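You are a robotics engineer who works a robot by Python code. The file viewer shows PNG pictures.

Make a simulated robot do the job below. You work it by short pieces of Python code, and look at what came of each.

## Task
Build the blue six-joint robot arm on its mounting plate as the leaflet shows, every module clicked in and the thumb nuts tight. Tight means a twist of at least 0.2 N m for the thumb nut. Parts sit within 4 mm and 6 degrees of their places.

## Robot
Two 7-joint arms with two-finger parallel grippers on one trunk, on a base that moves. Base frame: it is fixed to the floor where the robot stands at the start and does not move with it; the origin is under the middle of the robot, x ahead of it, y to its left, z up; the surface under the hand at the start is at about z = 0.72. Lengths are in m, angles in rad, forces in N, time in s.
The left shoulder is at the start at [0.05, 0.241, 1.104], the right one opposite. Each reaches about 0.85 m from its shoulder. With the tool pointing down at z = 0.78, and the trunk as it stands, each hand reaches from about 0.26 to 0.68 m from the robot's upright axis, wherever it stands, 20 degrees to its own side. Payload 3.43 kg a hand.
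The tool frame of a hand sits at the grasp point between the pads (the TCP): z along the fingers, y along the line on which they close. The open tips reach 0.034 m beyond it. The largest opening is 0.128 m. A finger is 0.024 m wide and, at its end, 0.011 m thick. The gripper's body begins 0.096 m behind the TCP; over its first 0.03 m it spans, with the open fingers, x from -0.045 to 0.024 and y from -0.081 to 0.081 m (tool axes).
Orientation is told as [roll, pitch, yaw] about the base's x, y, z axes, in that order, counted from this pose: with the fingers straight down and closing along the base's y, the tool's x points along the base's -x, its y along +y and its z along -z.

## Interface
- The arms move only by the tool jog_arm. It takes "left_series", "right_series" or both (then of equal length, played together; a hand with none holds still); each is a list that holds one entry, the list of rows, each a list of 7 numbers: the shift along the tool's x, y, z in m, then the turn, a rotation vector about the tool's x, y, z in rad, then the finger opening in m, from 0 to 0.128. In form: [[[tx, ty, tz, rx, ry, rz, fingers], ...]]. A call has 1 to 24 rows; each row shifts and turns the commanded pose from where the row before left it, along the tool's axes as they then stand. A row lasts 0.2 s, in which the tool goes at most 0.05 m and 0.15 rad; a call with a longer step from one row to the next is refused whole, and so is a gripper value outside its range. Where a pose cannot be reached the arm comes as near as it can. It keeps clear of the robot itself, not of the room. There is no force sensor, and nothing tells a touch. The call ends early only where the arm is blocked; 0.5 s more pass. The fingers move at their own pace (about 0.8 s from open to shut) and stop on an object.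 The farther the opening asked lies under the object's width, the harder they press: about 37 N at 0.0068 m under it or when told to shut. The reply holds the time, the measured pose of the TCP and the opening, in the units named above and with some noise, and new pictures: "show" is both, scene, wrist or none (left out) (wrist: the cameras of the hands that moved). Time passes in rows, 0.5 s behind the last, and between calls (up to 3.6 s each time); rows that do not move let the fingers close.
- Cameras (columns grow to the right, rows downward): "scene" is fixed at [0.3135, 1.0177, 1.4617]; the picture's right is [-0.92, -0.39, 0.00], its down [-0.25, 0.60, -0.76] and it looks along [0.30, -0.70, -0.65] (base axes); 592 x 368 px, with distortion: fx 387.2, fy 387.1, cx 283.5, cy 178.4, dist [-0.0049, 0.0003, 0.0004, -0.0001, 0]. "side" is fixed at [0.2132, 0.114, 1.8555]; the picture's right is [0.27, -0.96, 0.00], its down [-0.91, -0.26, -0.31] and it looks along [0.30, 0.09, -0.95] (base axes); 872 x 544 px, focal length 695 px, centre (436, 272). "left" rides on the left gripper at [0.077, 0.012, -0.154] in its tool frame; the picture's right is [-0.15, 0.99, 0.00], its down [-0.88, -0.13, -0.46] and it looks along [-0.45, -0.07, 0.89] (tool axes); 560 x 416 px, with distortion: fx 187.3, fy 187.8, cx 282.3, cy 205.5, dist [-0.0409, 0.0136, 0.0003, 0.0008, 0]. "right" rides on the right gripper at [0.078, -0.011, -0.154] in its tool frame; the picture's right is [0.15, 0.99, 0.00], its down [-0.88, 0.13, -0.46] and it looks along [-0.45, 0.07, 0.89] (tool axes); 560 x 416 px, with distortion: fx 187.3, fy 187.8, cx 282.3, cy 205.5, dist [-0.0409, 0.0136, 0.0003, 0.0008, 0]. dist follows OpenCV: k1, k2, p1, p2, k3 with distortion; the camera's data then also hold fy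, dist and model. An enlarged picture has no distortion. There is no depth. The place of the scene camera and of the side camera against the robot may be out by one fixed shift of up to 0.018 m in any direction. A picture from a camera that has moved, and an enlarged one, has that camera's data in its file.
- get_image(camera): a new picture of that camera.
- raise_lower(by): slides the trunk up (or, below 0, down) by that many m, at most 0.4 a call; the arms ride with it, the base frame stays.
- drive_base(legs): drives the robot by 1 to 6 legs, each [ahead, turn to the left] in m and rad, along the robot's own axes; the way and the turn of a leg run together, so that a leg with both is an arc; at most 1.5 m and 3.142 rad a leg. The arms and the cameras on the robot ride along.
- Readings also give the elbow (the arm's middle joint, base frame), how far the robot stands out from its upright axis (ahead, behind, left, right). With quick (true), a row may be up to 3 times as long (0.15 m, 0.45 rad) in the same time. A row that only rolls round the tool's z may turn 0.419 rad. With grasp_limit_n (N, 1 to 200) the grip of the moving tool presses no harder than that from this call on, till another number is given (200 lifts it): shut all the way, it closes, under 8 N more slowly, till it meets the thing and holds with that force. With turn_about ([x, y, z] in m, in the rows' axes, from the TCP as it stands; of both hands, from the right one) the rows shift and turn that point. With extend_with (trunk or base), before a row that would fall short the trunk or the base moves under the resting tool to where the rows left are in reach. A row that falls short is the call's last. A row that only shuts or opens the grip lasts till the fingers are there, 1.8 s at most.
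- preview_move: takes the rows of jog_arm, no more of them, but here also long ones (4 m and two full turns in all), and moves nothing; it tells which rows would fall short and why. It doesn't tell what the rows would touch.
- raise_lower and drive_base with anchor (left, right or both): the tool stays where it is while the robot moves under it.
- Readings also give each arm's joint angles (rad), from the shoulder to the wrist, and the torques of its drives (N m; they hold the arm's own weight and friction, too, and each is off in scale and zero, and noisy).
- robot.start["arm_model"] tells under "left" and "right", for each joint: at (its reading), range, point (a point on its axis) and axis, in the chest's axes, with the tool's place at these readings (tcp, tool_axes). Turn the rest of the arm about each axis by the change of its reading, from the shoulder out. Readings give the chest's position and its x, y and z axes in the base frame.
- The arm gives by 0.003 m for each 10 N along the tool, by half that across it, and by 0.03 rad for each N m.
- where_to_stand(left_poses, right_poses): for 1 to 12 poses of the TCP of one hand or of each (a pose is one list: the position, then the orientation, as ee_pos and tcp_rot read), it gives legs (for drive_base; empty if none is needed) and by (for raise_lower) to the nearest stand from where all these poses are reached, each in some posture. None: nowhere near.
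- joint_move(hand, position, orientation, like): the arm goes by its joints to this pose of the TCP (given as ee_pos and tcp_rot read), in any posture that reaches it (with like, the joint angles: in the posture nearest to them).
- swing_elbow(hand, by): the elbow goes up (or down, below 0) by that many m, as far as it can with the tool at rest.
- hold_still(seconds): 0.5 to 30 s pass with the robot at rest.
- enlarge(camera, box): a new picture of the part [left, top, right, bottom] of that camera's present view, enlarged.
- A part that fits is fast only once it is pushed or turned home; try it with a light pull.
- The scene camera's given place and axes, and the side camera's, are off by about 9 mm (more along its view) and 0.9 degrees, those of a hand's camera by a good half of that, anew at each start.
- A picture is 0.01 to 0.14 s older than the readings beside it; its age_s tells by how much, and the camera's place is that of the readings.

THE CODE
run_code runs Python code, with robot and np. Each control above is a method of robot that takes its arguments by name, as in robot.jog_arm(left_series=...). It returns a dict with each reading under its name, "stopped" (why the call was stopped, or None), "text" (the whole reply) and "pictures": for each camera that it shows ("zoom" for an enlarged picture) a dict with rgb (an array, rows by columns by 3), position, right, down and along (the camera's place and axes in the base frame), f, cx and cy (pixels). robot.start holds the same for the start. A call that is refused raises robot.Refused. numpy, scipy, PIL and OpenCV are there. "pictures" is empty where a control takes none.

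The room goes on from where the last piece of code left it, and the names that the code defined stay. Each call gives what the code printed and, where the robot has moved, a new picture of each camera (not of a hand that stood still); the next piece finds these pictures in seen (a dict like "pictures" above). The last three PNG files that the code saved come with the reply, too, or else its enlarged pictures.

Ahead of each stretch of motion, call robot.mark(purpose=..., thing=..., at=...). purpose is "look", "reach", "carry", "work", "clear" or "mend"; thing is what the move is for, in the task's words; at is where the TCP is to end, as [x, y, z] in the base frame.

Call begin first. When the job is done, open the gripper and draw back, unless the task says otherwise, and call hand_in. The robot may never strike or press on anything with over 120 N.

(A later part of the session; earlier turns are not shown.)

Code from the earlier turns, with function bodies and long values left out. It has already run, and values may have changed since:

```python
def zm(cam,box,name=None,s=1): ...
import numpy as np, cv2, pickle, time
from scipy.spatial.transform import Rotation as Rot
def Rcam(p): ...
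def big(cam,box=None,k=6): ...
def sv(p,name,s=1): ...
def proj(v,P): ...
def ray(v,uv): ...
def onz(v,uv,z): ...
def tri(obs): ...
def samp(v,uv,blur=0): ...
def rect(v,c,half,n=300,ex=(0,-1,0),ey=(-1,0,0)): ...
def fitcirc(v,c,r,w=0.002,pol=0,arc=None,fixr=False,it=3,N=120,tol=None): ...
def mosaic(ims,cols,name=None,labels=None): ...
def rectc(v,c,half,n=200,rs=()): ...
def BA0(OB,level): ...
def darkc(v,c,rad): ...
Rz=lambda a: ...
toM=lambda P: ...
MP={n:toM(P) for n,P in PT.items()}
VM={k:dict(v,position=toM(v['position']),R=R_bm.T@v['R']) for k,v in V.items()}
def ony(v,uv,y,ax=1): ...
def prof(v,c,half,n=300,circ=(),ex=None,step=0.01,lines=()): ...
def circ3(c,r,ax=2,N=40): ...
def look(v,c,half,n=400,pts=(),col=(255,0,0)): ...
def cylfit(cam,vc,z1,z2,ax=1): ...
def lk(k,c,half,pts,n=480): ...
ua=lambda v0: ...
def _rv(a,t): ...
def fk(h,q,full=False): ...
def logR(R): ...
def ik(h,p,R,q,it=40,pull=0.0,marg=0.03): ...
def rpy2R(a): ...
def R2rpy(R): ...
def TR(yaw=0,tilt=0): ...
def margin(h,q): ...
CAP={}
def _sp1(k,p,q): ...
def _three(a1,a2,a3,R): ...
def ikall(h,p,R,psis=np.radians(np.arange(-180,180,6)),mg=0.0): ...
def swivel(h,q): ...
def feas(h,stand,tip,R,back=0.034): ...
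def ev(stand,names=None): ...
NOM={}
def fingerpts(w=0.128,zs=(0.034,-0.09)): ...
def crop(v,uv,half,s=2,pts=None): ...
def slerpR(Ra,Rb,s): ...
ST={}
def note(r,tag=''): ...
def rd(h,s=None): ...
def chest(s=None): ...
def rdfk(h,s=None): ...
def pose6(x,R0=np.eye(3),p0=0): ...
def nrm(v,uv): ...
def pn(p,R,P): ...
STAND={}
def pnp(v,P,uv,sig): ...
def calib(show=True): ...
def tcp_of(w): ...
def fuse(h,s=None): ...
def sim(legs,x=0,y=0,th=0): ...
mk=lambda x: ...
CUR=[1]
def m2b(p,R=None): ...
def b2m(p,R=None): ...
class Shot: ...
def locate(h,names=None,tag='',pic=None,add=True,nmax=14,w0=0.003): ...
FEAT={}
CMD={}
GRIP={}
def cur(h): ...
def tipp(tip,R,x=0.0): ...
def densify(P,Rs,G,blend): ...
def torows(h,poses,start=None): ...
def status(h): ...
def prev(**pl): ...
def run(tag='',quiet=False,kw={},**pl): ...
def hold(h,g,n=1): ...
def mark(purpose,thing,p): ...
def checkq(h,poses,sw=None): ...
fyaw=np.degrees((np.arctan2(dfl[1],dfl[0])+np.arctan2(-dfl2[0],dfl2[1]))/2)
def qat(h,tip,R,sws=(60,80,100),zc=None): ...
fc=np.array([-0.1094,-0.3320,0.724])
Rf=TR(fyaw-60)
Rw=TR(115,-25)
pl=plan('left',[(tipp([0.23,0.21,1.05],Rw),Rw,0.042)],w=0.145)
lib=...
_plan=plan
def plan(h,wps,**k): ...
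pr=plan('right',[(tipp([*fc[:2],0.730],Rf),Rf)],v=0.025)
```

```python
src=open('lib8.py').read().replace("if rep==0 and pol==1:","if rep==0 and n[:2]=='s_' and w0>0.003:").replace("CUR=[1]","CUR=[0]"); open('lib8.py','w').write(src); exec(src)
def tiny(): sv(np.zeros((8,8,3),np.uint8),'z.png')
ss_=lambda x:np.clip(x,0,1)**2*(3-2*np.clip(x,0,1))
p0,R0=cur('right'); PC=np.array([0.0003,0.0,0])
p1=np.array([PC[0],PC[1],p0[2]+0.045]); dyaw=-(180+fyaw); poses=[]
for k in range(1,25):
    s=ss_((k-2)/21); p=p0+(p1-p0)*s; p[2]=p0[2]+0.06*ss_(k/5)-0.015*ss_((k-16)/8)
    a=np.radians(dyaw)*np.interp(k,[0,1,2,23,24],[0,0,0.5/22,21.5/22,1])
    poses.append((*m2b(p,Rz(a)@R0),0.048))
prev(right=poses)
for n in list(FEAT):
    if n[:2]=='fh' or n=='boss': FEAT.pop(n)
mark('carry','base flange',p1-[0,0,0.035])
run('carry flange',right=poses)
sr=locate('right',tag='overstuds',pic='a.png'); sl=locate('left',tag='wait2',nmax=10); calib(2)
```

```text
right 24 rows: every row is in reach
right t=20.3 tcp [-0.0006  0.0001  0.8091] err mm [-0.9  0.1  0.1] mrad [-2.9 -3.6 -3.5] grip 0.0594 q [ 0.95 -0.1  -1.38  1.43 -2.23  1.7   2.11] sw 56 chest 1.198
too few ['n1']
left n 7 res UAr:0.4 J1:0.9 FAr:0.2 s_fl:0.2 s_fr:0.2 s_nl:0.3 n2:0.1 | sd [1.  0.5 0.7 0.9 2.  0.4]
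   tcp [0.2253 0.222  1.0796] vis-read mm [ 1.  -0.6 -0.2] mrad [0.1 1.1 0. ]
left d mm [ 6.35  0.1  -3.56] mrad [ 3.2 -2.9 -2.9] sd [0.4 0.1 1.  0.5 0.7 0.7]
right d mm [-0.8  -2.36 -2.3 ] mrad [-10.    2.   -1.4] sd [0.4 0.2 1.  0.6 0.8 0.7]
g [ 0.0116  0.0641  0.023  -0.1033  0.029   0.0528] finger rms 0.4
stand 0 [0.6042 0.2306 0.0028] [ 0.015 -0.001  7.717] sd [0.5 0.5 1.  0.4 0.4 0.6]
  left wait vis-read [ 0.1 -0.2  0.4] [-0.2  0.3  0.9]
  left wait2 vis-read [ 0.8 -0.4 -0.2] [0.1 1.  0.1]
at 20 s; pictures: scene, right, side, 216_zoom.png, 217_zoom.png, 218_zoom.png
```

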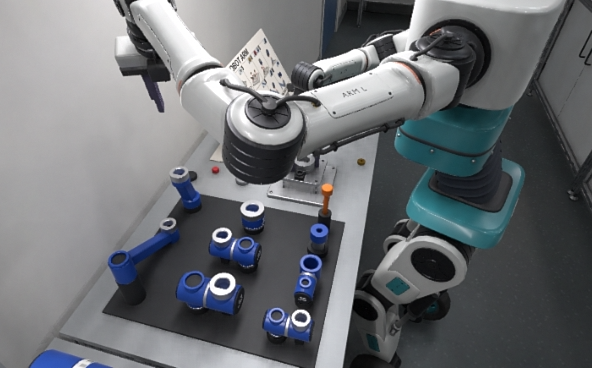

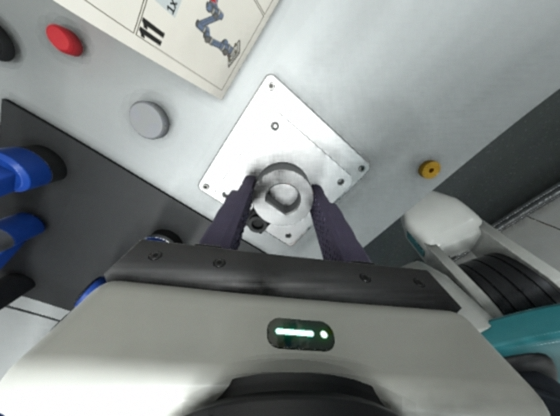

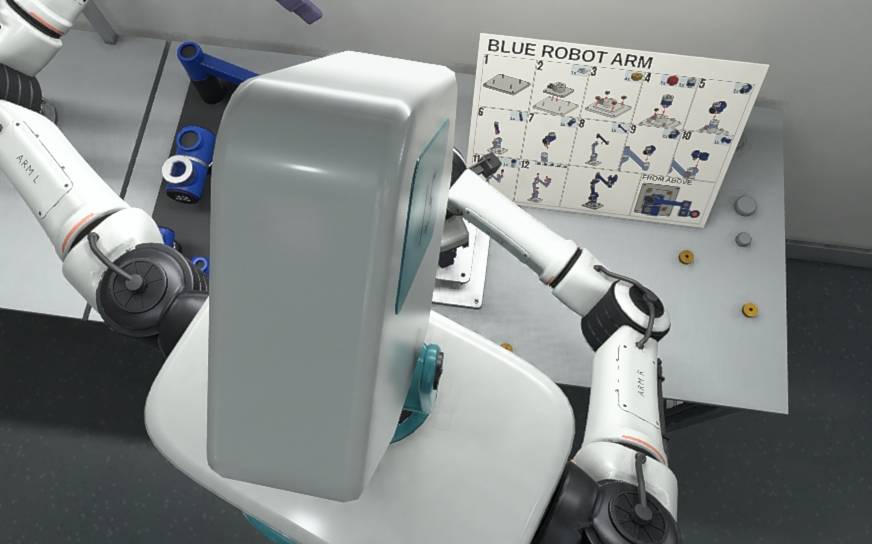

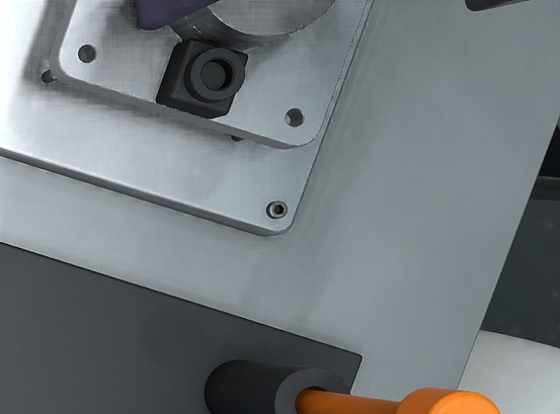

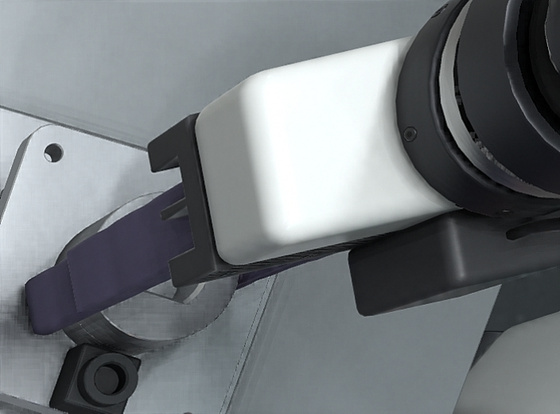

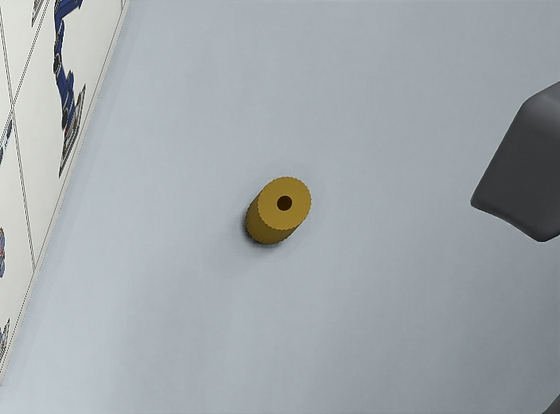

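```python
src=open('lib8.py').read().replace("if rep==0 and n[:2]=='s_' and w0>0.003:","if rep==0 and n[:2]=='s_':").replace("    if pic and ims: mosaic(ims,7,pic,lb)","    if pic and ims: mosaic(ims,7,pic,lb)\n    else: tiny()"); open('lib8.py','w').write(src); exec(src)
sr=locate('right',tag='overstuds',pic='a.png')
sc=Shot('scene'); sd=Shot('side')
ims=[];lb=[]; HO={}
for su,sv_ in [(1,1),(1,-1),(-1,1),(-1,-1)]:
    o=[]
    for s_ in [sr,sl,sc,sd]:
        c0=np.array([su*.046+.0003,sv_*.046,0.769]); c,r,q,e=s_.circ(c0,0.0039,0.002,pol=1)
        ims.append(rectc(s_.view(c0,0.008),c,0.008,110,[r])); lb.append('%d%d %s %.2f'%(su,sv_,s_.cam[:3],q))
        print(su,sv_,s_.cam,np.round((c-c0)*1e3,2),round(r*1e3,2),round(q,2))
mosaic(ims,8,'b.png',lb);
```

```text
right n 4 res s_fr:0.0 s_nr:0.1 s_fl:0.1 n1:0.1 | sd [ 2.3  2.7  1.1 11.   9.7  0.7]
   tcp [ 0.0016 -0.0009  0.8085] vis-read mm [ 2.  -0.8 -0.2] mrad [ 1.8  3.9 -0.6]
1 1 right [ 1.28 -0.78  0.  ] 4.12 0.67
1 1 left [ 1.19 -1.33  0.  ] 3.89 1.0
1 1 scene [-0.91  1.26  0.  ] 4.1 0.4
1 1 side [ 0.96 -0.12  0.  ] 3.29 0.56
1 -1 right [ 1.08 -1.1   0.  ] 4.06 1.0
1 -1 left [ 0.92 -1.35  0.  ] 3.96 0.94
1 -1 scene [ 0.33 -0.53  0.  ] 4.22 0.43
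1 -1 side [ 1.19 -1.2   0.  ] 4.04 0.51
-1 1 right [ 0.99 -0.45  0.  ] 4.07 0.99
-1 1 left [ 1.08 -0.92  0.  ] 3.95 1.0
-1 1 scene [ 1.12 -1.01  0.  ] 3.57 0.91
-1 1 side [-0.53 -0.96  0.  ] 3.77 0.45
-1 -1 right [ 0.78 -0.89  0.  ] 4.07 0.82
-1 -1 left [2.52 1.37 0.  ] 4.01 0.43
-1 -1 scene [ 0.86 -1.34  0.  ] 3.65 0.97
-1 -1 side [ 1.11 -0.91  0.  ] 4.01 1.0
at 20 s; pictures: a.png, b.png
```

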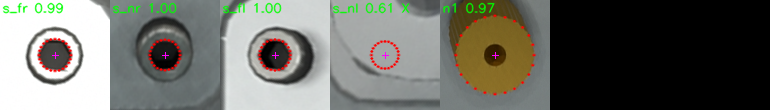

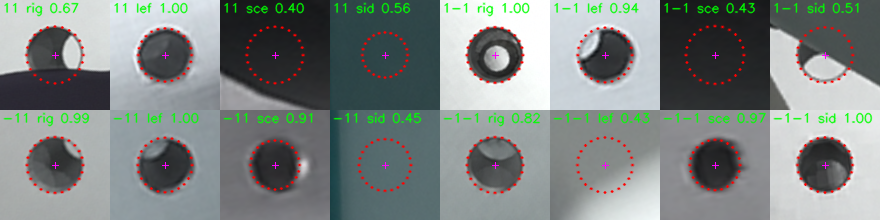

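```python
p,R=b2m(*rd('right')); print('read',p,logR(R@cur('right')[1].T)*1e3)
p,R=b2m(*rdfk('right')); print('fk',p,logR(R@cur('right')[1].T)*1e3)
print('cmd',cur('right')[0])
z=robot.get_image(camera='right')['pictures']['right']; pc,Rc=b2m(np.array(z['position']),Rcam(z)); Rt=Rc@NOM['right'][1].T; print('cam-derived',pc-Rt@NOM['right'][0],logR(Rt@cur('right')[1].T)*1e3,z['age_s'])
print(ST['right_joint torques'],ST['chest position'],ST['chest axes'])
```

```text
read [-0.0001 -0.0005  0.808 ] [-2.7388 -3.714  -3.8723]
fk [-0.0008  0.0004  0.8095] [-3.1198 -3.471  -3.0551]
cmd [ 0.0005 -0.0001  0.8087]
cam-derived [-0.0006 -0.0004  0.8085] [-1.5858 -2.8352 -3.4603] 0.037
[10.72, -6.57, 6.52, 5.0, 0.04, 0.01, -0.21] [0.2268, 0.2101, 1.1982] [[0.9762, -0.2171, -0.0003], [0.2171, 0.9762, -0.0001], [0.0003, 0.0001, 1.0]]
at 20 s; pictures: none, as the robot has not moved
```

```python
p0,R0=cur('right'); R1=Rot.from_rotvec([0.002,0.002,0.003]).as_matrix()@R0
p1=p0+[-0.00105,0.00105,0]+np.array([0.002*0.04,-0.002*0.04,0])
run('onto studs',right=plan('right',[(p1-[0,0,0.006],R1),(p1-[0,0,0.018],R1)],v=0.008,blend=0.002))
e=b2m(fuse('right')[0])[2]-cur('right')[0][2]; print(e,ST['right_joint torques'])
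if e<0.0015:
    run('flange down',right=plan('right',[(p1-[0,0,0.0375],R1)],v=0.010)); print(ST['right_joint torques'])
sc=Shot('scene'); sl2=Shot('left'); sl2.position,sl2.R=sl.position,sl.R
mosaic([sc.look([-0.02,0.02,0.735],0.08,500),sl2.look([0,0,0.735],0.08,500)],2,'a.png');
```

```text
right t=21.5 tcp [-0.0012  0.001   0.7907] err mm [-0.8  0.1  0. ] mrad [-3.  -4.1 -3.7] grip 0.0594 q [ 0.92 -0.1  -1.4   1.4  -2.25  1.66  2.1 ] sw 56 chest 1.198
2.7215615391318337e-05 [10.97, -7.65, 6.24, 4.97, -0.04, 0.07, -0.1]
right t=22.4 tcp [-0.0006  0.0013  0.776 ] err mm [-0.1  0.5  4.8] mrad [-3.9 -3.3 -3.9] grip 0.0594 q [ 0.91 -0.1  -1.42  1.36 -2.27  1.62  2.09] sw 56 chest 1.198
[8.69, -5.61, 4.35, 3.37, 0.06, -0.55, -0.3]
at 22 s; pictures: scene, right, side, a.png
```

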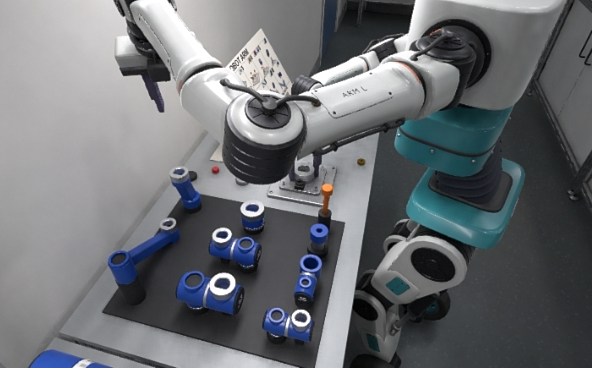

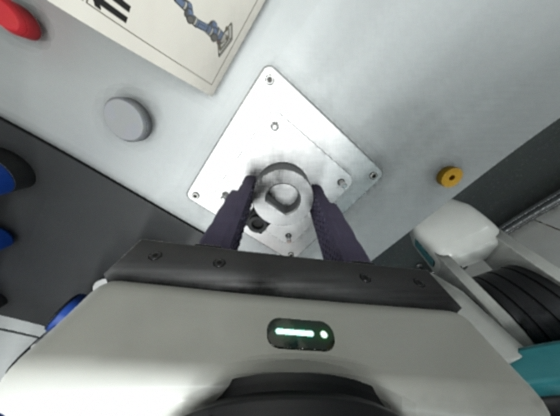

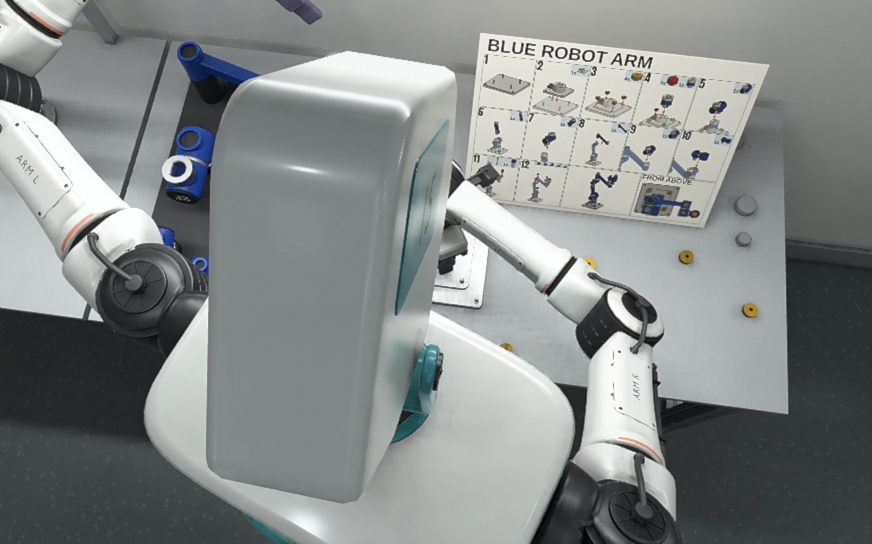

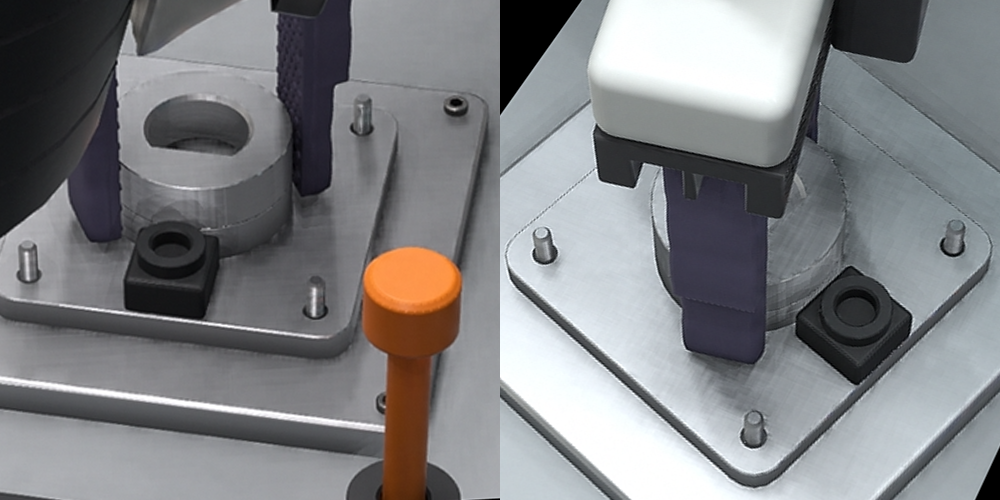

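```python
sr=locate('right',tag='flangedown',add=False)
def tricirc(shots,c0,r0,w=0.002,pol=0,qmin=0.45,**k):
    c0=np.array(c0,float)
    for rep in range(2):
        o=[];inf=[]
        for s_ in shots:
            v=s_.view(c0,r0+0.005) if isinstance(s_,Shot) else s_
            c,r,q,e=fitcirc(v,c0,r0,w,pol=pol,**k); inf.append('%.2f/%.2f'%(r*1e3,q))
            if q>qmin: o.append((v,proj(v,c)))
        if len(o)<2: print('few',inf); return c
        c0=tri(o); w=max(w*0.6,0.001)
    print('  tri',c0,inf,np.round([np.linalg.norm(np.cross(ray(v,uv),c0-v['position']))*1e3 for v,uv in o],2)); return c0
tricirc([sr,sc],[0,0,0.766],0.0296); tricirc([sr,sc,sl2],[0,0.045,0.756],0.0107)
# plate top from its near edge in the start views
ims=[prof(VM['scene0'],[0.0,0.085,0.722],0.015,300,ex=(-1,0,0),step=0.002),prof(VM['left0'],[-0.085,0.0,0.722],0.015,300,ex=(0,-1,0),step=0.002),prof(sc.view([-0.02,0.057,0.732],0.02),[-0.025,0.057,0.732],0.015,300,ex=(-1,0,0),step=0.002),rectc(VM['side0'],[0.074,-0.074,0.727],0.015,300)]
mosaic(ims,4,'a.png');
```

```text
right n 4 res s_fr:0.3 s_nr:0.8 s_fl:0.5 n1:0.4 | sd [1.8 2.  1.  9.4 8.3 0.7]
   tcp [0.0006 0.0003 0.7749] vis-read mm [ 1.2 -1.1 -1. ] mrad [ 0.1  2.2 -0.1]
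  tri [ 0.0005 -0.0001  0.7661] ['29.83/0.68', '29.63/0.58'] [0.2 0.2]
  tri [0.0006 0.0452 0.756 ] ['10.66/0.72', '11.01/0.87', '10.90/0.82'] [0.11 0.03 0.11]
at 22 s; pictures: z.png, a.png
```

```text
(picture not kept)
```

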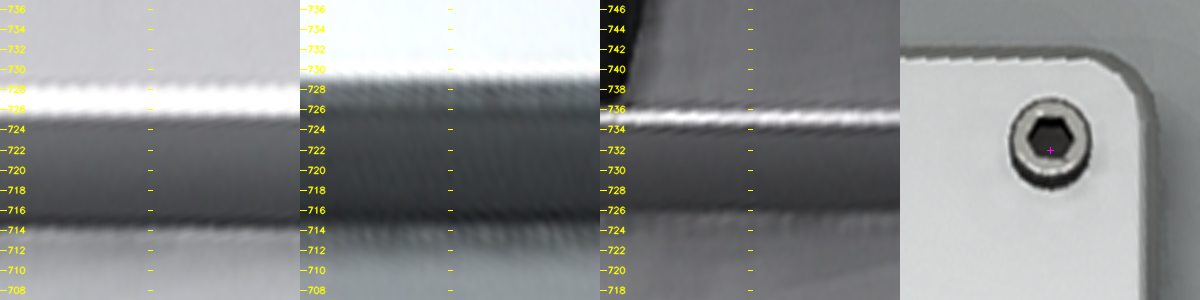

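```python
lib=r'''
ss_=lambda x:np.clip(x,0,1)**2*(3-2*np.clip(x,0,1))
def yawof(R): return np.degrees(np.arctan2(-R[1,0],-R[0,0]))
def q7at(h,tip,sw=70):
    """q7 for yaw 0 with the tool upright (wrapped)"""
    c,Rc=chest(); p,RR=m2b(tipp(tip,TR(0)),TR(0))
    for d in [0,10,-10,20,-20,30,-30]:
        o=[x for x in ikall(h,Rc.T@(p-c),Rc.T@RR,[np.radians(sw+d)],-0.2) if x[1][5]>0]
        if o: return o[0][1][6]
def dyaw_for(h,tip,q7,sw=70):
    """turn (deg, ccw) from the present yaw that leaves joint 7 at q7 when the tips are at tip"""
    sg=-1 if h=='right' else 1; p,R=cur(h); q=ST[h+'_joint angles']
    a=q7at(h,tip,sw)-q7at(h,p+0.034*R[:,2],np.degrees(swivel(h,np.array(q)))); a=(a+np.pi)%(2*np.pi)-np.pi
    return np.degrees(sg*(q7-q[6]-a))
def spin(h,tips,dyaw,g=None,k0=0,k1=0,wmax=0.33,gk=None,Rend=None,**k):
    """upright hand along tips (map), turning by dyaw deg from row k0 to the row k1 before the end"""
    p0,R0=cur(h); n=int(np.ceil(abs(np.radians(dyaw))/wmax))+1+k0+k1
    R1=TR(yawof(R0)) if Rend is None else Rend
    ps=plan(h,[(tipp(t,R1),R1) for t in tips],n=n,**k); N=len(ps); m=N-k0-k1; w=np.ones(m); w[0]=w[-1]=0.5; a=np.r_[np.zeros(k0),np.cumsum(w)/w.sum(),np.ones(k1)]*np.radians(dyaw)
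    gk=N//2 if gk is None else gk; Rb=STAND[CUR[0]][1]
    return [(p,Rb@Rz(x)@Rb.T@R,GRIP[h] if (g is None or i<gk) else g) for i,((p,R,_),x) in enumerate(zip(ps,a))]
def tipof(h): p,R=cur(h); return p+0.034*R[:,2]
def intool(s,c):
    p,R=s.tcp(); return R.T@(np.asarray(c)-p)
Q={'quick':True}
'''
open('lib11.py','w').write(lib); exec(lib)
STUD={(a,b):np.array([a*.046+.00035,b*.046+.0001,0.749]) for a in (1,-1) for b in (1,-1)}
p0,R0=cur('right')
mark('clear','base flange',p0+[0,0,0.05])
run('release flange',right=[(*m2b(p0+[0,0,0.004],R0),0.048),(*m2b(p0+[0,0,0.004],R0),0.076)],quiet=True)
t=tipof('right'); n1=MP['n1']
dy=dyaw_for('right',[*n1[:2],0.75],-0.6,85); print(dy)
pr=spin('right',[[t[0],t[1],0.80],[n1[0],n1[1],0.80],[n1[0],n1[1],0.748]],dy,g=0.04,k0=2,k1=1,blend=0.03)
print(checkq('right',pr)[::3]); prev(right=pr)
mark('reach','thumb nut',tipp([*n1[:2],0.7185],TR()))
run('to n1',right=pr,kw=Q)
sr=locate('right',tag='n1hover',pic='a.png'); c,r,q,e=sr.circ(n1,0.01185); print(c,r,q,intool(sr,c))
```

```text
176.26052858609137
[[ 0.9188 -0.0981 -1.4006  1.3849 -2.2514  1.6483  2.0886 55.5886 -0.1644 -0.2511  1.0121]
 [ 0.9511 -0.0103 -1.348   1.6098 -2.1967  1.7803  1.7098 55.5886 -0.1654 -0.2798  1.0191]
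 [ 0.8853  0.1868 -1.3422  1.9002 -2.2004  1.8323  0.8544 55.5886 -0.199  -0.3326  1.0038]
 [ 0.8022  0.3851 -1.3182  2.1497 -2.2211  1.866  -0.0453 55.5886 -0.2444 -0.3798  0.9943]
 [ 0.6972  0.4867 -1.3606  2.16   -2.3424  1.7682 -0.8777 55.5886 -0.2829 -0.3968  0.981 ]]
right 14 rows: every row is in reach
right t=26.4 tcp [-0.1498 -0.1306  0.7827] err mm [-0.1  0.5  0.7] mrad [-1.8 -0.   2.2] grip 0.0395 q [ 1.22  0.45 -1.9   2.14 -2.11  1.37 -0.59] sw 87 chest 1.198
right n 5 res n1:0.6 s_nr:0.4 s_nl:0.1 s_fr:0.4 s_fl:0.1 | sd [0.3 0.4 0.3 1.5 1.  0.7]
   tcp [-0.1501 -0.1304  0.7817] vis-read mm [-0.3  0.2 -1. ] mrad [-1.  -0.7 -1. ]
[-0.1496 -0.131   0.7273] 0.011840057655751367 1.0 [-0.0007  0.0002  0.0544]
at 26 s; pictures: scene, right, side, a.png
```

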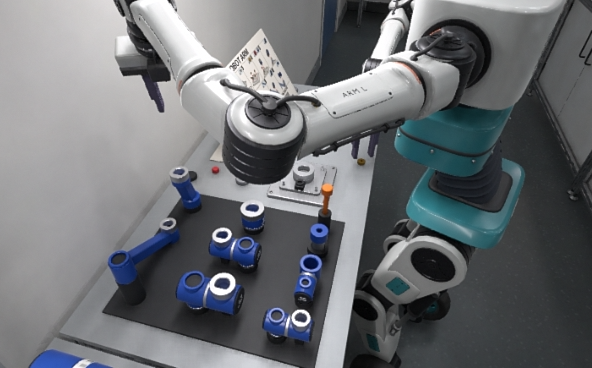

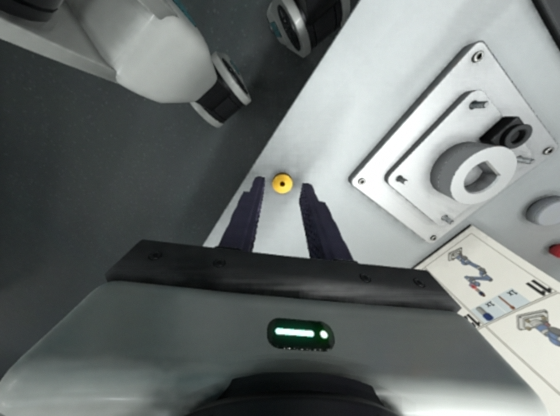

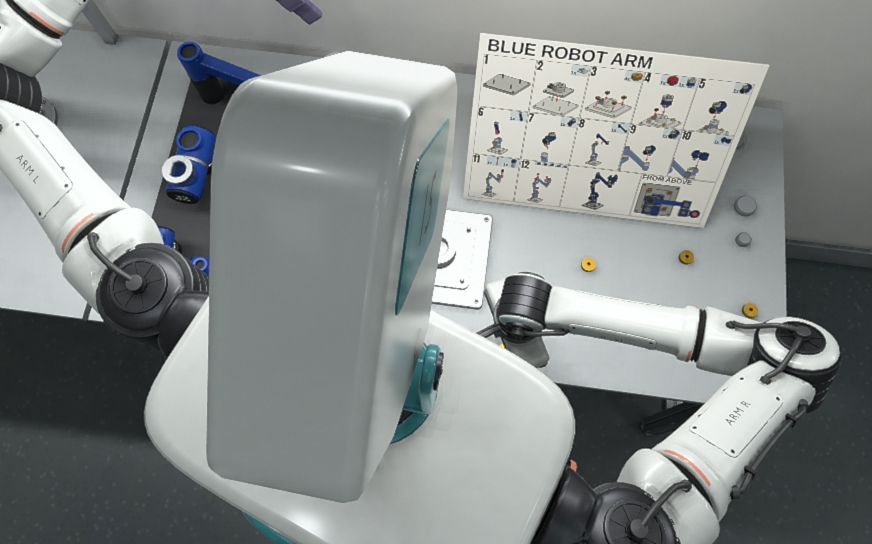

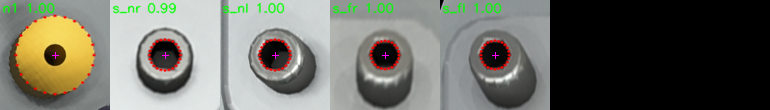

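```python
sl2=Shot('left'); sl2.position,sl2.R=sl.position,sl.R; sc=Shot('scene'); sd=Shot('side')
boss=tricirc([sr,sl2,sc],[0.0003,0,0.766],0.0297); seat=tricirc([sr,sl2,sc],[0.0003,0.045,0.756],0.0108)
for k in STUD: tricirc([sr,sl2,VM['side0']],STUD[k],0.002,0.0008,pol=-1)
CT={}
for n,c,r in [('cFA',(0.3155,0.0685),.019),('btn',(0.258,0.023),.011),('cJ2',(0.1655,0.042),.021)]:
    CT[n]=tricirc([sl2,VM['side0'],VM['scene0']],[*c,0.732],r-0.0025,0.0012)
ims=[s_.rect(CT[n],0.025,240,[CAP[n][1]-0.0025]) for s_ in [sl2] for n in CT]+[rectc(VM['side0'],CT[n],0.025,240,[CAP[n][1]-0.0025]) for n in CT]
ims+=[sr.prof([*CT['cJ2'][:2],0.725],0.025,240,step=0.005),sr.prof([*CT['btn'][:2],0.725],0.025,240,step=0.005),sr.prof(STUD[-1,-1]-[0,0,0.006],0.012,240,step=0.002),sr.prof(seat,0.018,240,step=0.005)]
mosaic(ims,5,'a.png');
```

```text
tri [0.0005 0.0003 0.7658] ['29.59/0.95', '29.55/0.99', '29.56/0.76'] [0.07 0.03 0.06]
  tri [0.0004 0.0452 0.7558] ['11.00/0.89', '10.86/0.84', '11.04/0.82'] [0.18 0.16 0.28]
  tri [0.0465 0.0461 0.7488] ['1.88/0.51', '1.83/0.98', '1.99/1.00'] [0.04 0.05 0.06]
  tri [ 0.0464 -0.046   0.7488] ['1.88/0.52', '1.83/0.83', '1.99/1.00'] [0.04 0.07 0.04]
  tri [-0.0456  0.0462  0.7488] ['1.95/0.61', '1.71/0.84', '2.03/1.00'] [0.05 0.05 0.06]
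  tri [-0.046  -0.046   0.7496] ['1.95/0.69', '2.35/0.50', '2.02/1.00'] [0.14 0.1  0.15]
few ['16.93/0.44', '16.39/0.50', '15.15/0.33']
  tri [0.2612 0.0228 0.7313] ['9.01/0.72', '8.66/0.97', '8.96/0.77'] [0.59 0.34 0.45]
  tri [0.1683 0.0425 0.7309] ['18.45/0.74', '18.70/0.90', '18.79/0.72'] [0.02 0.02 0.02]
at 26 s; pictures: a.png
```

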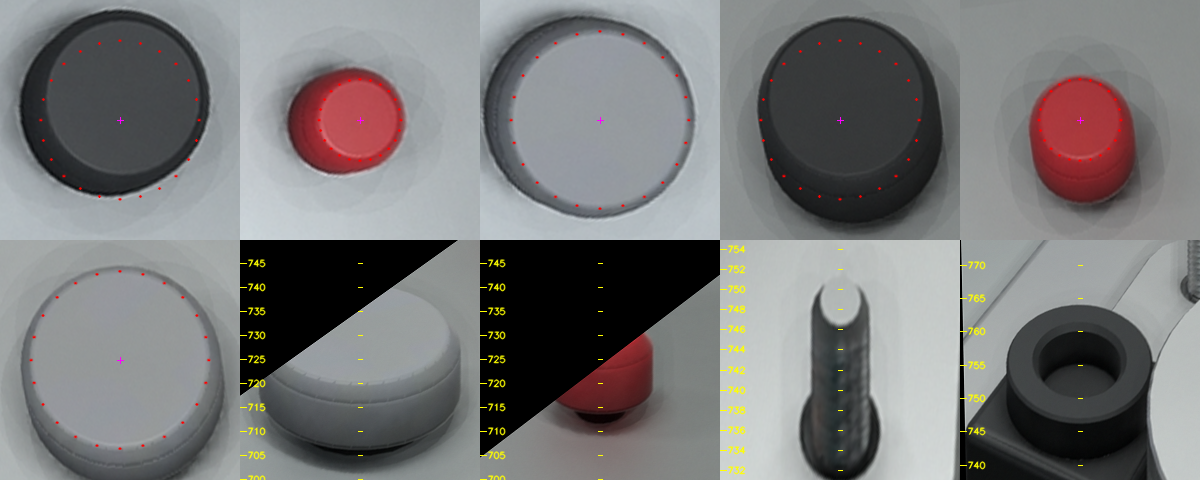

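```python
FEAT['boss']=(boss,0.0296,0); FEAT['bseat']=(seat,0.0109,0); FEAT['cJ2']=(CT['cJ2'],0.0187,0)
for k in STUD: STUD[k][2]=0.7488; STUD[k][0]=k[0]*.046+.0004
def fix(h,s,target,R=None):
    """commanded pose that brings the seen TCP to target (map)"""
    p,Rv=s.tcp(); pc,Rc=cur(h); return pc+np.asarray(target)-p,(Rc if R is None else R@Rv.T@Rc)
def grab_nut(n,stud,s):
    c,r,q,e=s.circ(MP[n],0.01185); p,Rv=s.tcp(); d=intool(s,c); print('nut in tool',d,q)
    pc,Rc=cur('right'); tgt=pc+Rv@[d[0],d[1],0]-[0,0,d[2]-0.0252]
    ps=plan('right',[(tgt+[0,0,0.012],Rc),(tgt,Rc)],v=0.02,blend=0.005)
    run('grip '+n,right=ps+[(*ps[-1][:2],0.012)]); FEAT.pop(n,None)
    t=tipof('right'); S=STUD[stud]; zh=0.7905
    dy=dyaw_for('right',[*S[:2],zh],-2.75,65); print(dy)
    pr=spin('right',[[t[0],t[1],zh+0.005],[S[0],S[1],zh]],dy,k0=1,k1=1,blend=0.035); prev(right=pr)
    mark('carry','thumb nut',tipp([*S[:2],0.745],TR()))
    run('carry '+n,right=pr,kw=Q)
grab_nut('n1',(-1,-1),sr)
sr=locate('right',tag='stud1',pic='a.png')
def nut_vs_stud(s,stud,name='b.png'):
    p,R=s.tcp(); c0=p+R@[0,0,0.0252]; c,r,q,e=s.circ(c0,0.01185,0.0015); ch,rh,qh,e=s.circ(c,0.0033,0.001,pol=1)
    cs,rs,qs,e=s.circ(STUD[stud],0.002,0.001,pol=-1)
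    print('nut',c,round(r*1e3,2),q,'hole',ch,round(rh*1e3,2),qh,'in tool',intool(s,ch),'| stud',cs,round(rs*1e3,2),qs)
    mosaic([s.rect(c,0.018,300,[r]),s.rect(cs,0.008,300,[rs])],2,name); return ch,cs
ch,cs=nut_vs_stud(sr,(-1,-1))
```

```text
nut in tool [-0.0007  0.0002  0.0544] 1.0
right t=28.1 tcp [-0.1493 -0.1314  0.7525] err mm [-0.2  0.1 -0.3] mrad [-2.4 -0.9 -0.8] grip 0.0229 q [ 1.16  0.44 -1.93  2.08 -2.17  1.32 -0.6 ] sw 87 chest 1.198
110.83606953469956
right 9 rows: every row is in reach
right t=30.4 tcp [-0.0456 -0.0453  0.824 ] err mm [ 0.   0.6 -0.5] mrad [ 0.5  0.8 -5.8] grip 0.0229 q [ 1.46  0.06 -1.9   1.74 -1.74  1.26 -2.6 ] sw 98 chest 1.198
right n 4 res s_nr:0.2 s_fr:0.1 n2:0.1 s_nl:0.0 | sd [1.  0.6 0.4 1.8 3.9 0.8]
   tcp [-0.0456 -0.0467  0.824 ] vis-read mm [ 0.  -1.5  0. ] mrad [-1.9 -0.  -0. ]
nut [-0.0459 -0.0469  0.7988] 11.86 0.8333333333333334 hole [-0.0459 -0.0469  0.7988] 3.34 0.775 in tool [0.0003 0.0002 0.0252] | stud [-0.0457 -0.0458  0.7488] 2.02 0.8333333333333334
at 30 s; pictures: scene, right, side, a.png, b.png
```

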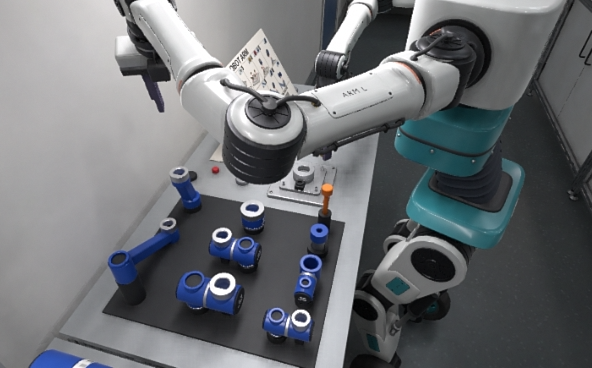

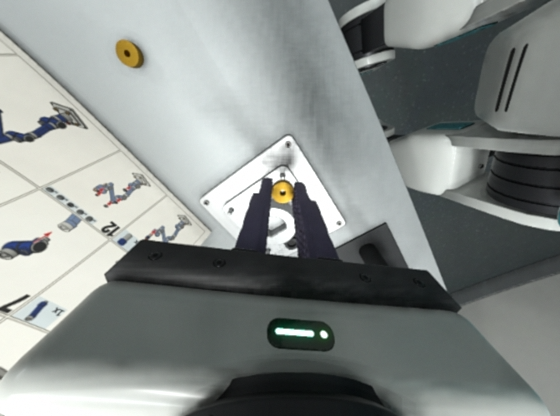

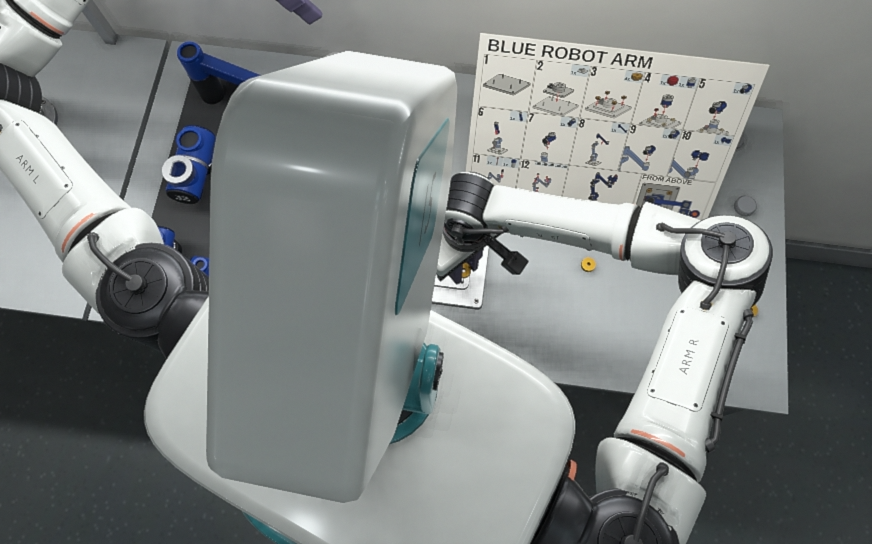

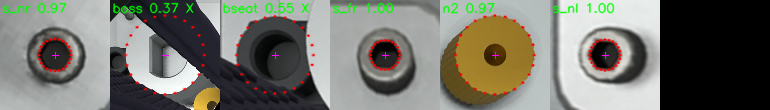

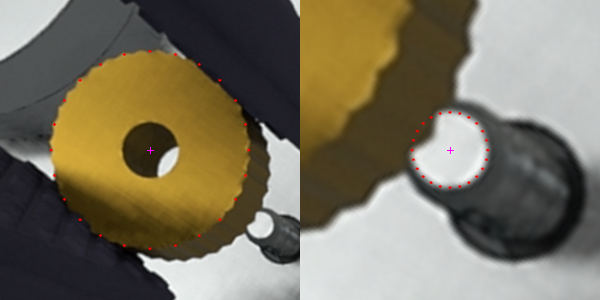

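```python
sl2=Shot('left'); sl2.position,sl2.R=sl.position,sl.R; sc=Shot('scene'); sd=Shot('side')
for s_ in [sl2,sd,sc]:
    c,r,q,e=s_.circ(ch,0.01185,0.0015); print(s_.cam,c,round(r*1e3,2),q)
pc,Rc=cur('right'); d=(cs+STUD[-1,-1])/2-ch; base=pc+[d[0],d[1],0]; ztouch=pc[2]-(ch[2]-0.0123-0.7488); print(d,ztouch)
Rc=TR(yawof(Rc))
run('nut on',right=plan('right',[([*base[:2],ztouch+0.012],Rc),([*base[:2],ztouch+0.003],Rc)],v=0.018,blend=0.003,vend=0.4)+[(*m2b([*base[:2],ztouch+z],Rc),GRIP['right']) for z in (0,-0.002,-0.0045)])
print(ST['right_joint torques'])
sl2=Shot('left'); sl2.position,sl2.R=sl.position,sl.R; sc=Shot('scene'); sd=Shot('side'); sr=Shot('right')
mosaic([s_.look(STUD[-1,-1],0.03,330) for s_ in [sr,sl2,sc,sd]],4,'a.png');
```

```text
left [-0.0463 -0.0474  0.7988] 11.86 0.95
side [-0.0456 -0.0472  0.7988] 11.79 0.525
scene [-0.0449 -0.0486  0.7988] 11.62 0.49166666666666664
[ 0.0002  0.001  -0.05  ] 0.7867920846176446
right t=32.2 tcp [-0.0454 -0.0442  0.7816] err mm [-0.   0.7 -0.7] mrad [1.  0.1 2.3] grip 0.0229 q [ 1.39  0.04 -1.96  1.66 -1.8   1.2  -2.62] sw 98 chest 1.198
[10.35, -2.28, 5.79, 1.04, 0.03, 0.1, -0.19]
at 32 s; pictures: scene, right, side, a.png
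```

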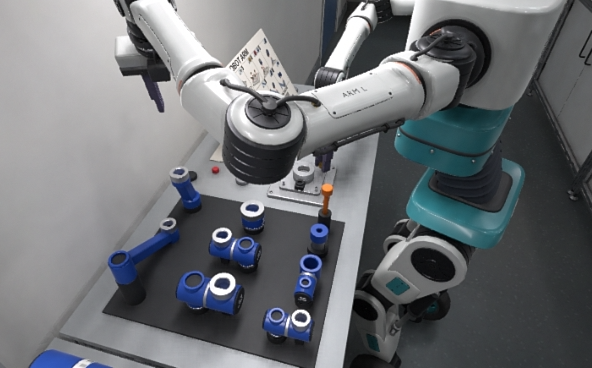

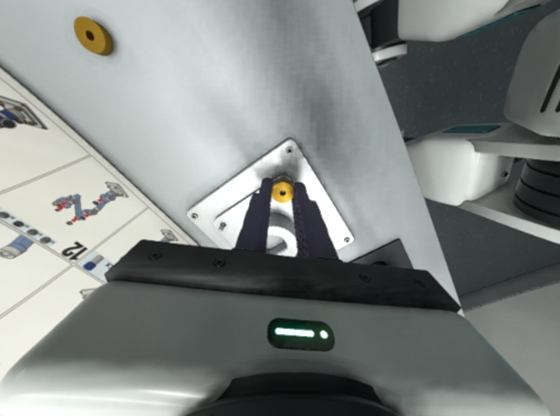

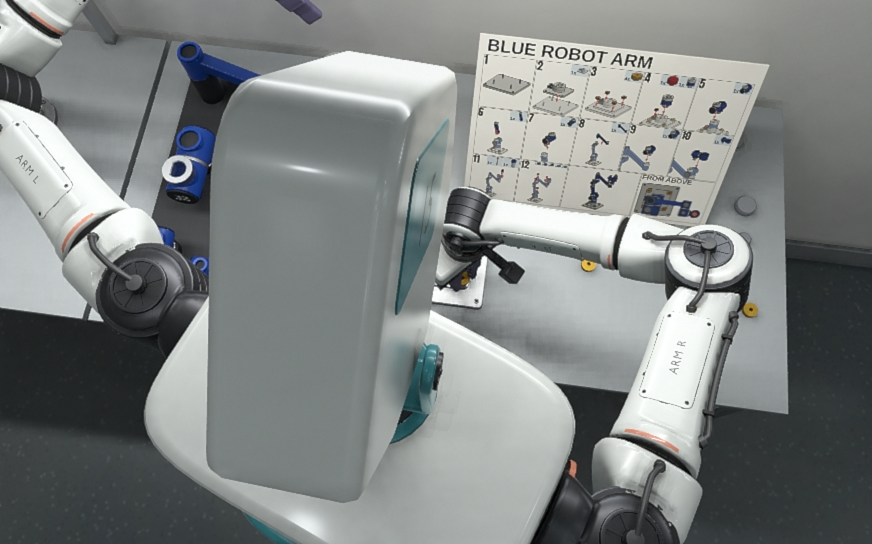

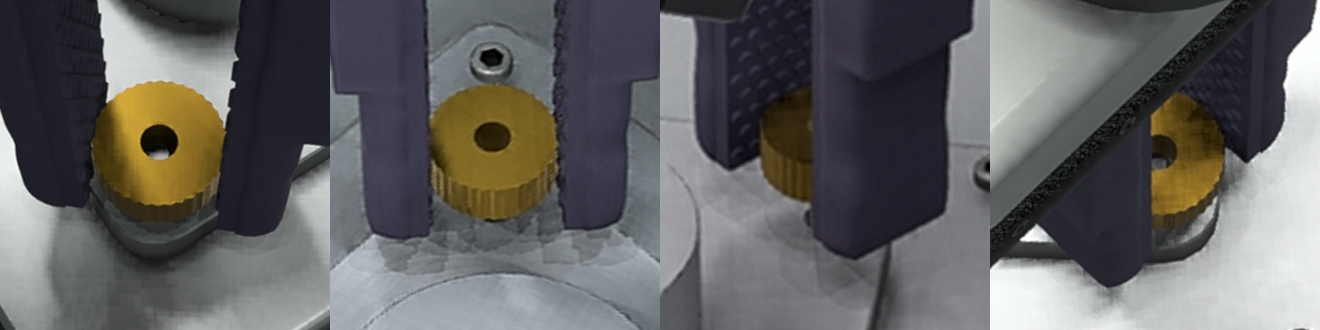

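```python
p,R=b2m(*fuse('right'))
im=sl2.prof(p+[0,0,0.0],0.05,700,ex=R[:,1]*np.sign(R[:,1]@np.cross(p-sl2.position,[0,0,1])))
for x in range(-50,50,5): cv2.line(im,(350+x*7,0),(350+x*7,700 if x%10==0 else 20),(0,255,0),1)
sv(im,'a.png')
mark('work','thumb nut',[*base[:2],0.774])
run('nut on2',right=[(*m2b([*base[:2],ztouch+z],Rc),GRIP['right']) for z in (-0.0065,-0.0085,-0.0095)]); print(ST['right_joint torques'])
```

```text
right t=32.8 tcp [-0.0454 -0.0441  0.7784] err mm [-0.1  0.8  1.1] mrad [ 0.5 -0.3  3.9] grip 0.0229 q [ 1.38  0.03 -1.97  1.66 -1.81  1.19 -2.62] sw 98 chest 1.198
[9.81, -1.86, 4.68, 0.34, -0.03, 0.19, -0.29]
at 33 s; pictures: scene, right, side, a.png
```

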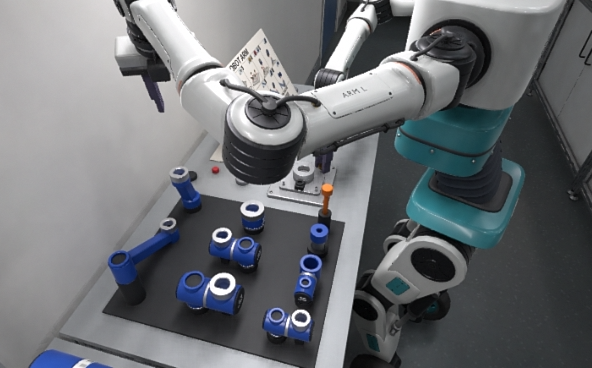

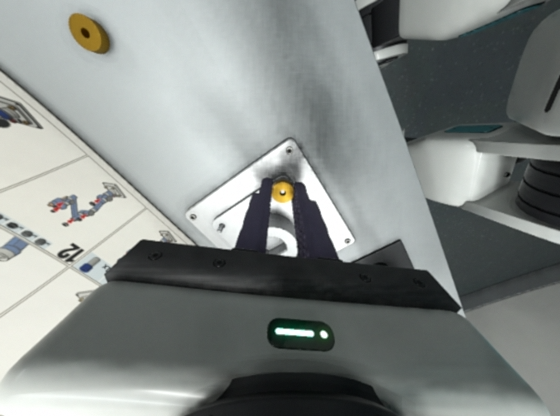

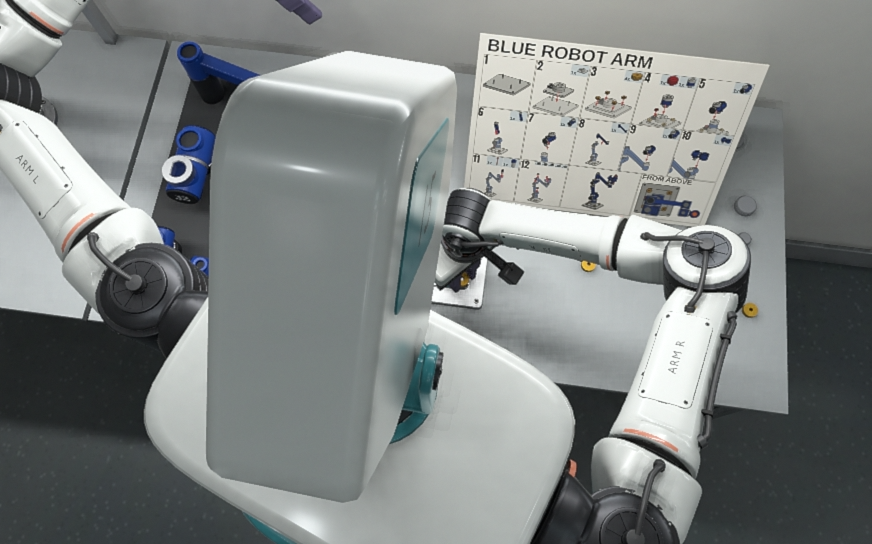

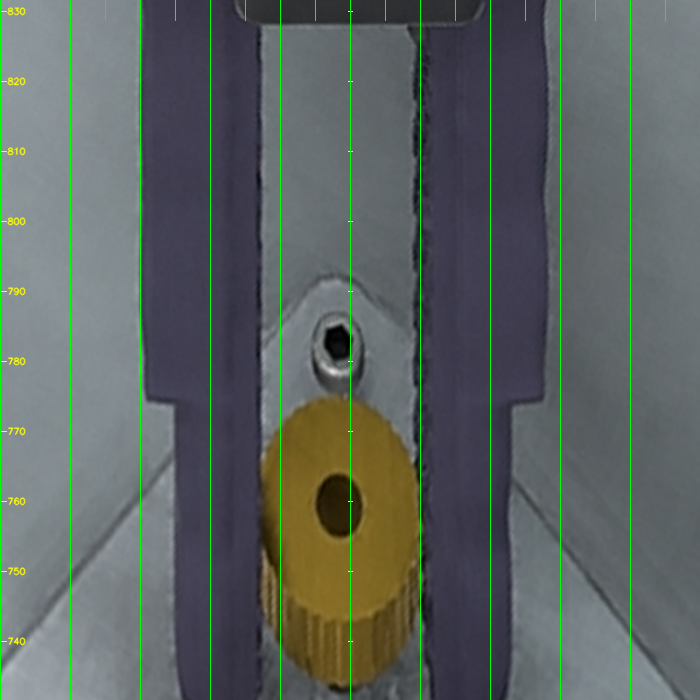

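```python
lib=r'''
def rolls(h,ang,g,wmax=0.415,start=None):
    """pure rolls about the tool's z (+ = clockwise from above)"""
    p,R=start or CMD[h]; n=int(np.ceil(abs(ang)/wmax+0.8)); w=np.ones(n)
    if n>2: w[0]=w[-1]=0.6
    a=np.cumsum(w)/w.sum()*ang
    return [(p,R@Rz(x),g) for x in a]
_torows=torows
def torows(h,poses,start=None):
    return [[0.0 if abs(x)<1e-9 else x for x in r[:6]]+[r[6]] for r in _torows(h,poses,start)]
def tq(h='right'): print('   torques',ST[h+'_joint torques'])
'''
open('lib12.py','w').write(lib); exec(lib)
def nutz(s,S):
    """height of the nut's top, taking it to be on the stud's axis"""
    p,R=b2m(*fuse('right')); c0=np.array([S[0],S[1],0.751]); v=s.view(c0,0.018)
    c,r,q,e=fitcirc(v,c0,0.01185,0.003,fixr=True); c,r,q,e=fitcirc(v,c,0.01185,0.001); d=ray(v,proj(v,c)); t=((S[:2]-v['position'][:2])@d[:2])/(d[:2]@d[:2])
    return v['position']+t*d,q
def fixedshots():
    sl2=Shot('left'); sl2.position,sl2.R=sl.position,sl.R; return sl2,Shot('scene'),Shot('side')
for s_ in fixedshots()[:1]: print(nutz(s_,STUD[-1,-1]))
sr=locate('right',tag='nutA0')
run('stroke',right=rolls('right',2.85-ST['right_joint angles'][6],GRIP['right'])); tq()
for s_ in fixedshots(): print(s_.cam,nutz(s_,STUD[-1,-1]))
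sr=locate('right',tag='nutA1')
```

```text
(array([-0.0455, -0.046 ,  0.7531]), np.float64(0.8666666666666667))
right n 4 res s_nr:0.3 s_fr:0.0 n2:0.1 s_nl:0.2 | sd [0.7 0.4 0.3 1.4 3.1 0.7]
   tcp [-0.0454 -0.0456  0.7779] vis-read mm [ 0.1 -1.5 -0.5] mrad [-0.9 -0.2 -0.5]
right t=36.0 tcp [-0.0459 -0.0441  0.7778] err mm [-0.6  0.8  0.5] mrad [ 2.6  3.1 -0.4] grip 0.0229 q [ 0.76  0.08 -1.31  1.65 -2.38  1.75  2.53] sw 48 chest 1.198
   torques [9.52, -3.72, 5.59, 4.36, -0.71, -0.11, -0.11]
left (array([-0.0465, -0.0449,  0.752 ]), np.float64(0.7))
scene (array([-0.0457, -0.0459,  0.7523]), np.float64(0.7833333333333333))
side (array([-0.0455, -0.0481,  0.7409]), np.float64(0.6083333333333333))
right n 3 res s_nr:0.0 s_fr:0.0 cJ2:0.0 | sd [ 3.   3.1  0.5 14.6 12.8  1.9]
   tcp [-0.0456 -0.0456  0.777 ] vis-read mm [ 0.4 -1.5 -0.8] mrad [0.5 0.1 0.8]
at 36 s; pictures: scene, right, side, z.png
```

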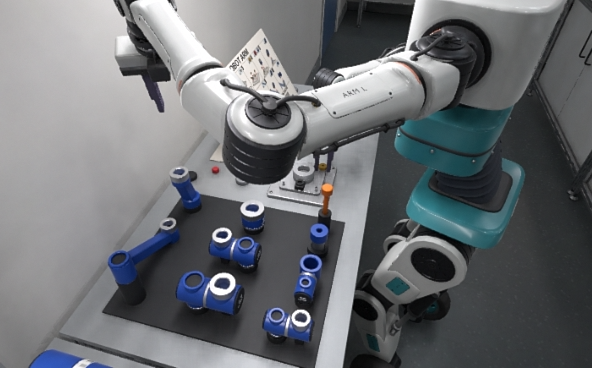

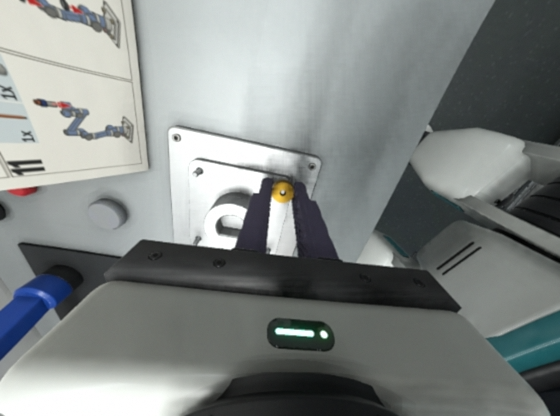

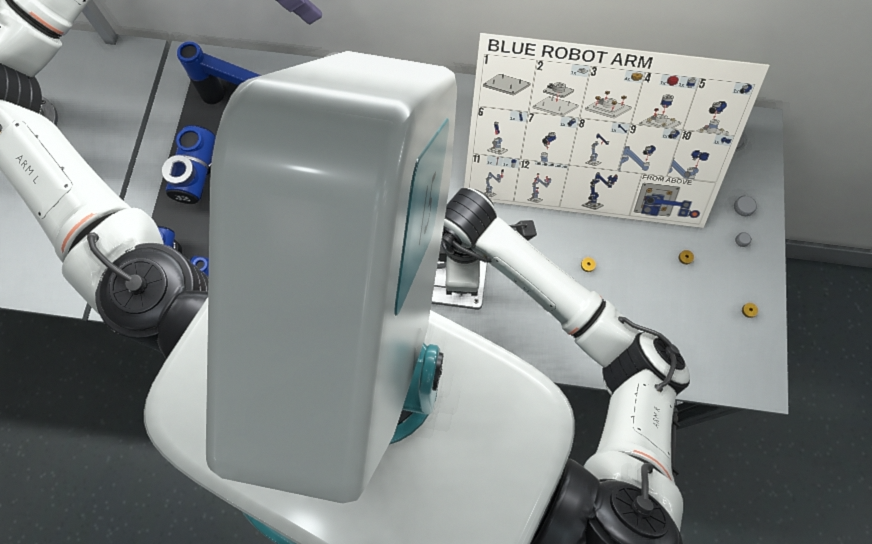

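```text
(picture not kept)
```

```python
def regrip(ang,dz=-0.0009,dxy=(0,0)):
    h='right'; go=0.033; ps=hold(h,go)+rolls(h,-(ang-0.14),go)
    p,R=ps[-1][:2]; p=p+STAND[0][1]@[dxy[0],dxy[1],dz]; R=R@Rz(-0.14)
    run('regrip',right=ps+[(p,R,go),(p,R,0.012)],quiet=True)
def stroke(ang): run('stroke',right=rolls('right',ang,0.012)); tq()
def height(S,ks=(0,1)):
    out=[]
    sh=fixedshots()
    for k in ks:
        P,q=nutz(sh[k],S); out.append('%s %s %.2f'%(sh[k].cam,P,q))
    print('   ',' | '.join(out)); tiny()
turned=5.47
for i in range(3):
    regrip(5.9); print('   back q7',ST['right_joint angles'][6],'grip',ST['right_grip_width'],'t',ST['time'])
    stroke(5.9); turned+=5.9; height(STUD[-1,-1])
print(turned/2/np.pi)
```

```text
back q7 -3.019 grip 0.0225 t 41.2
right t=44.8 tcp [-0.0468 -0.0452  0.7751] err mm [-1.4 -0.3 -1.3] mrad [ 1.5  3.8 -3.2] grip 0.0225 q [ 1.25  0.08 -1.83  1.65 -1.92  1.33  2.81] sw 87 chest 1.197
   torques [11.8, -2.52, 8.34, 2.08, -0.48, -0.31, -0.22]
    left [-0.047  -0.0444  0.7509] 0.62 | scene [-0.0457 -0.0459  0.7514] 0.80
   back q7 -3.023 grip 0.0225 t 49.5
right t=53.1 tcp [-0.0465 -0.0447  0.7746] err mm [-1.2  0.2 -0.9] mrad [-0.1  1.9  1.1] grip 0.0221 q [ 1.27  0.07 -1.86  1.65 -1.91  1.3   2.82] sw 89 chest 1.198
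   torques [12.3, -2.19, 7.91, 1.26, -0.44, -0.12, -0.25]
    left [-0.0457 -0.0458  0.7503] 0.50 | scene [-0.0458 -0.0459  0.7505] 0.71
   back q7 -3.014 grip 0.0224 t 57.8
right t=61.4 tcp [-0.0456 -0.0446  0.7732] err mm [-0.2  0.3 -1.4] mrad [ 1.  -0.2 -3. ] grip 0.0224 q [ 1.27  0.07 -1.86  1.65 -1.91  1.3   2.82] sw 89 chest 1.198
   torques [11.69, -1.96, 7.99, 1.05, -0.68, -0.22, -0.16]
    left [-0.0463 -0.0452  0.7491] 0.70 | scene [-0.0457 -0.0459  0.7495] 0.77
3.687620031439215
at 61 s; pictures: scene, right, side, z.png
```

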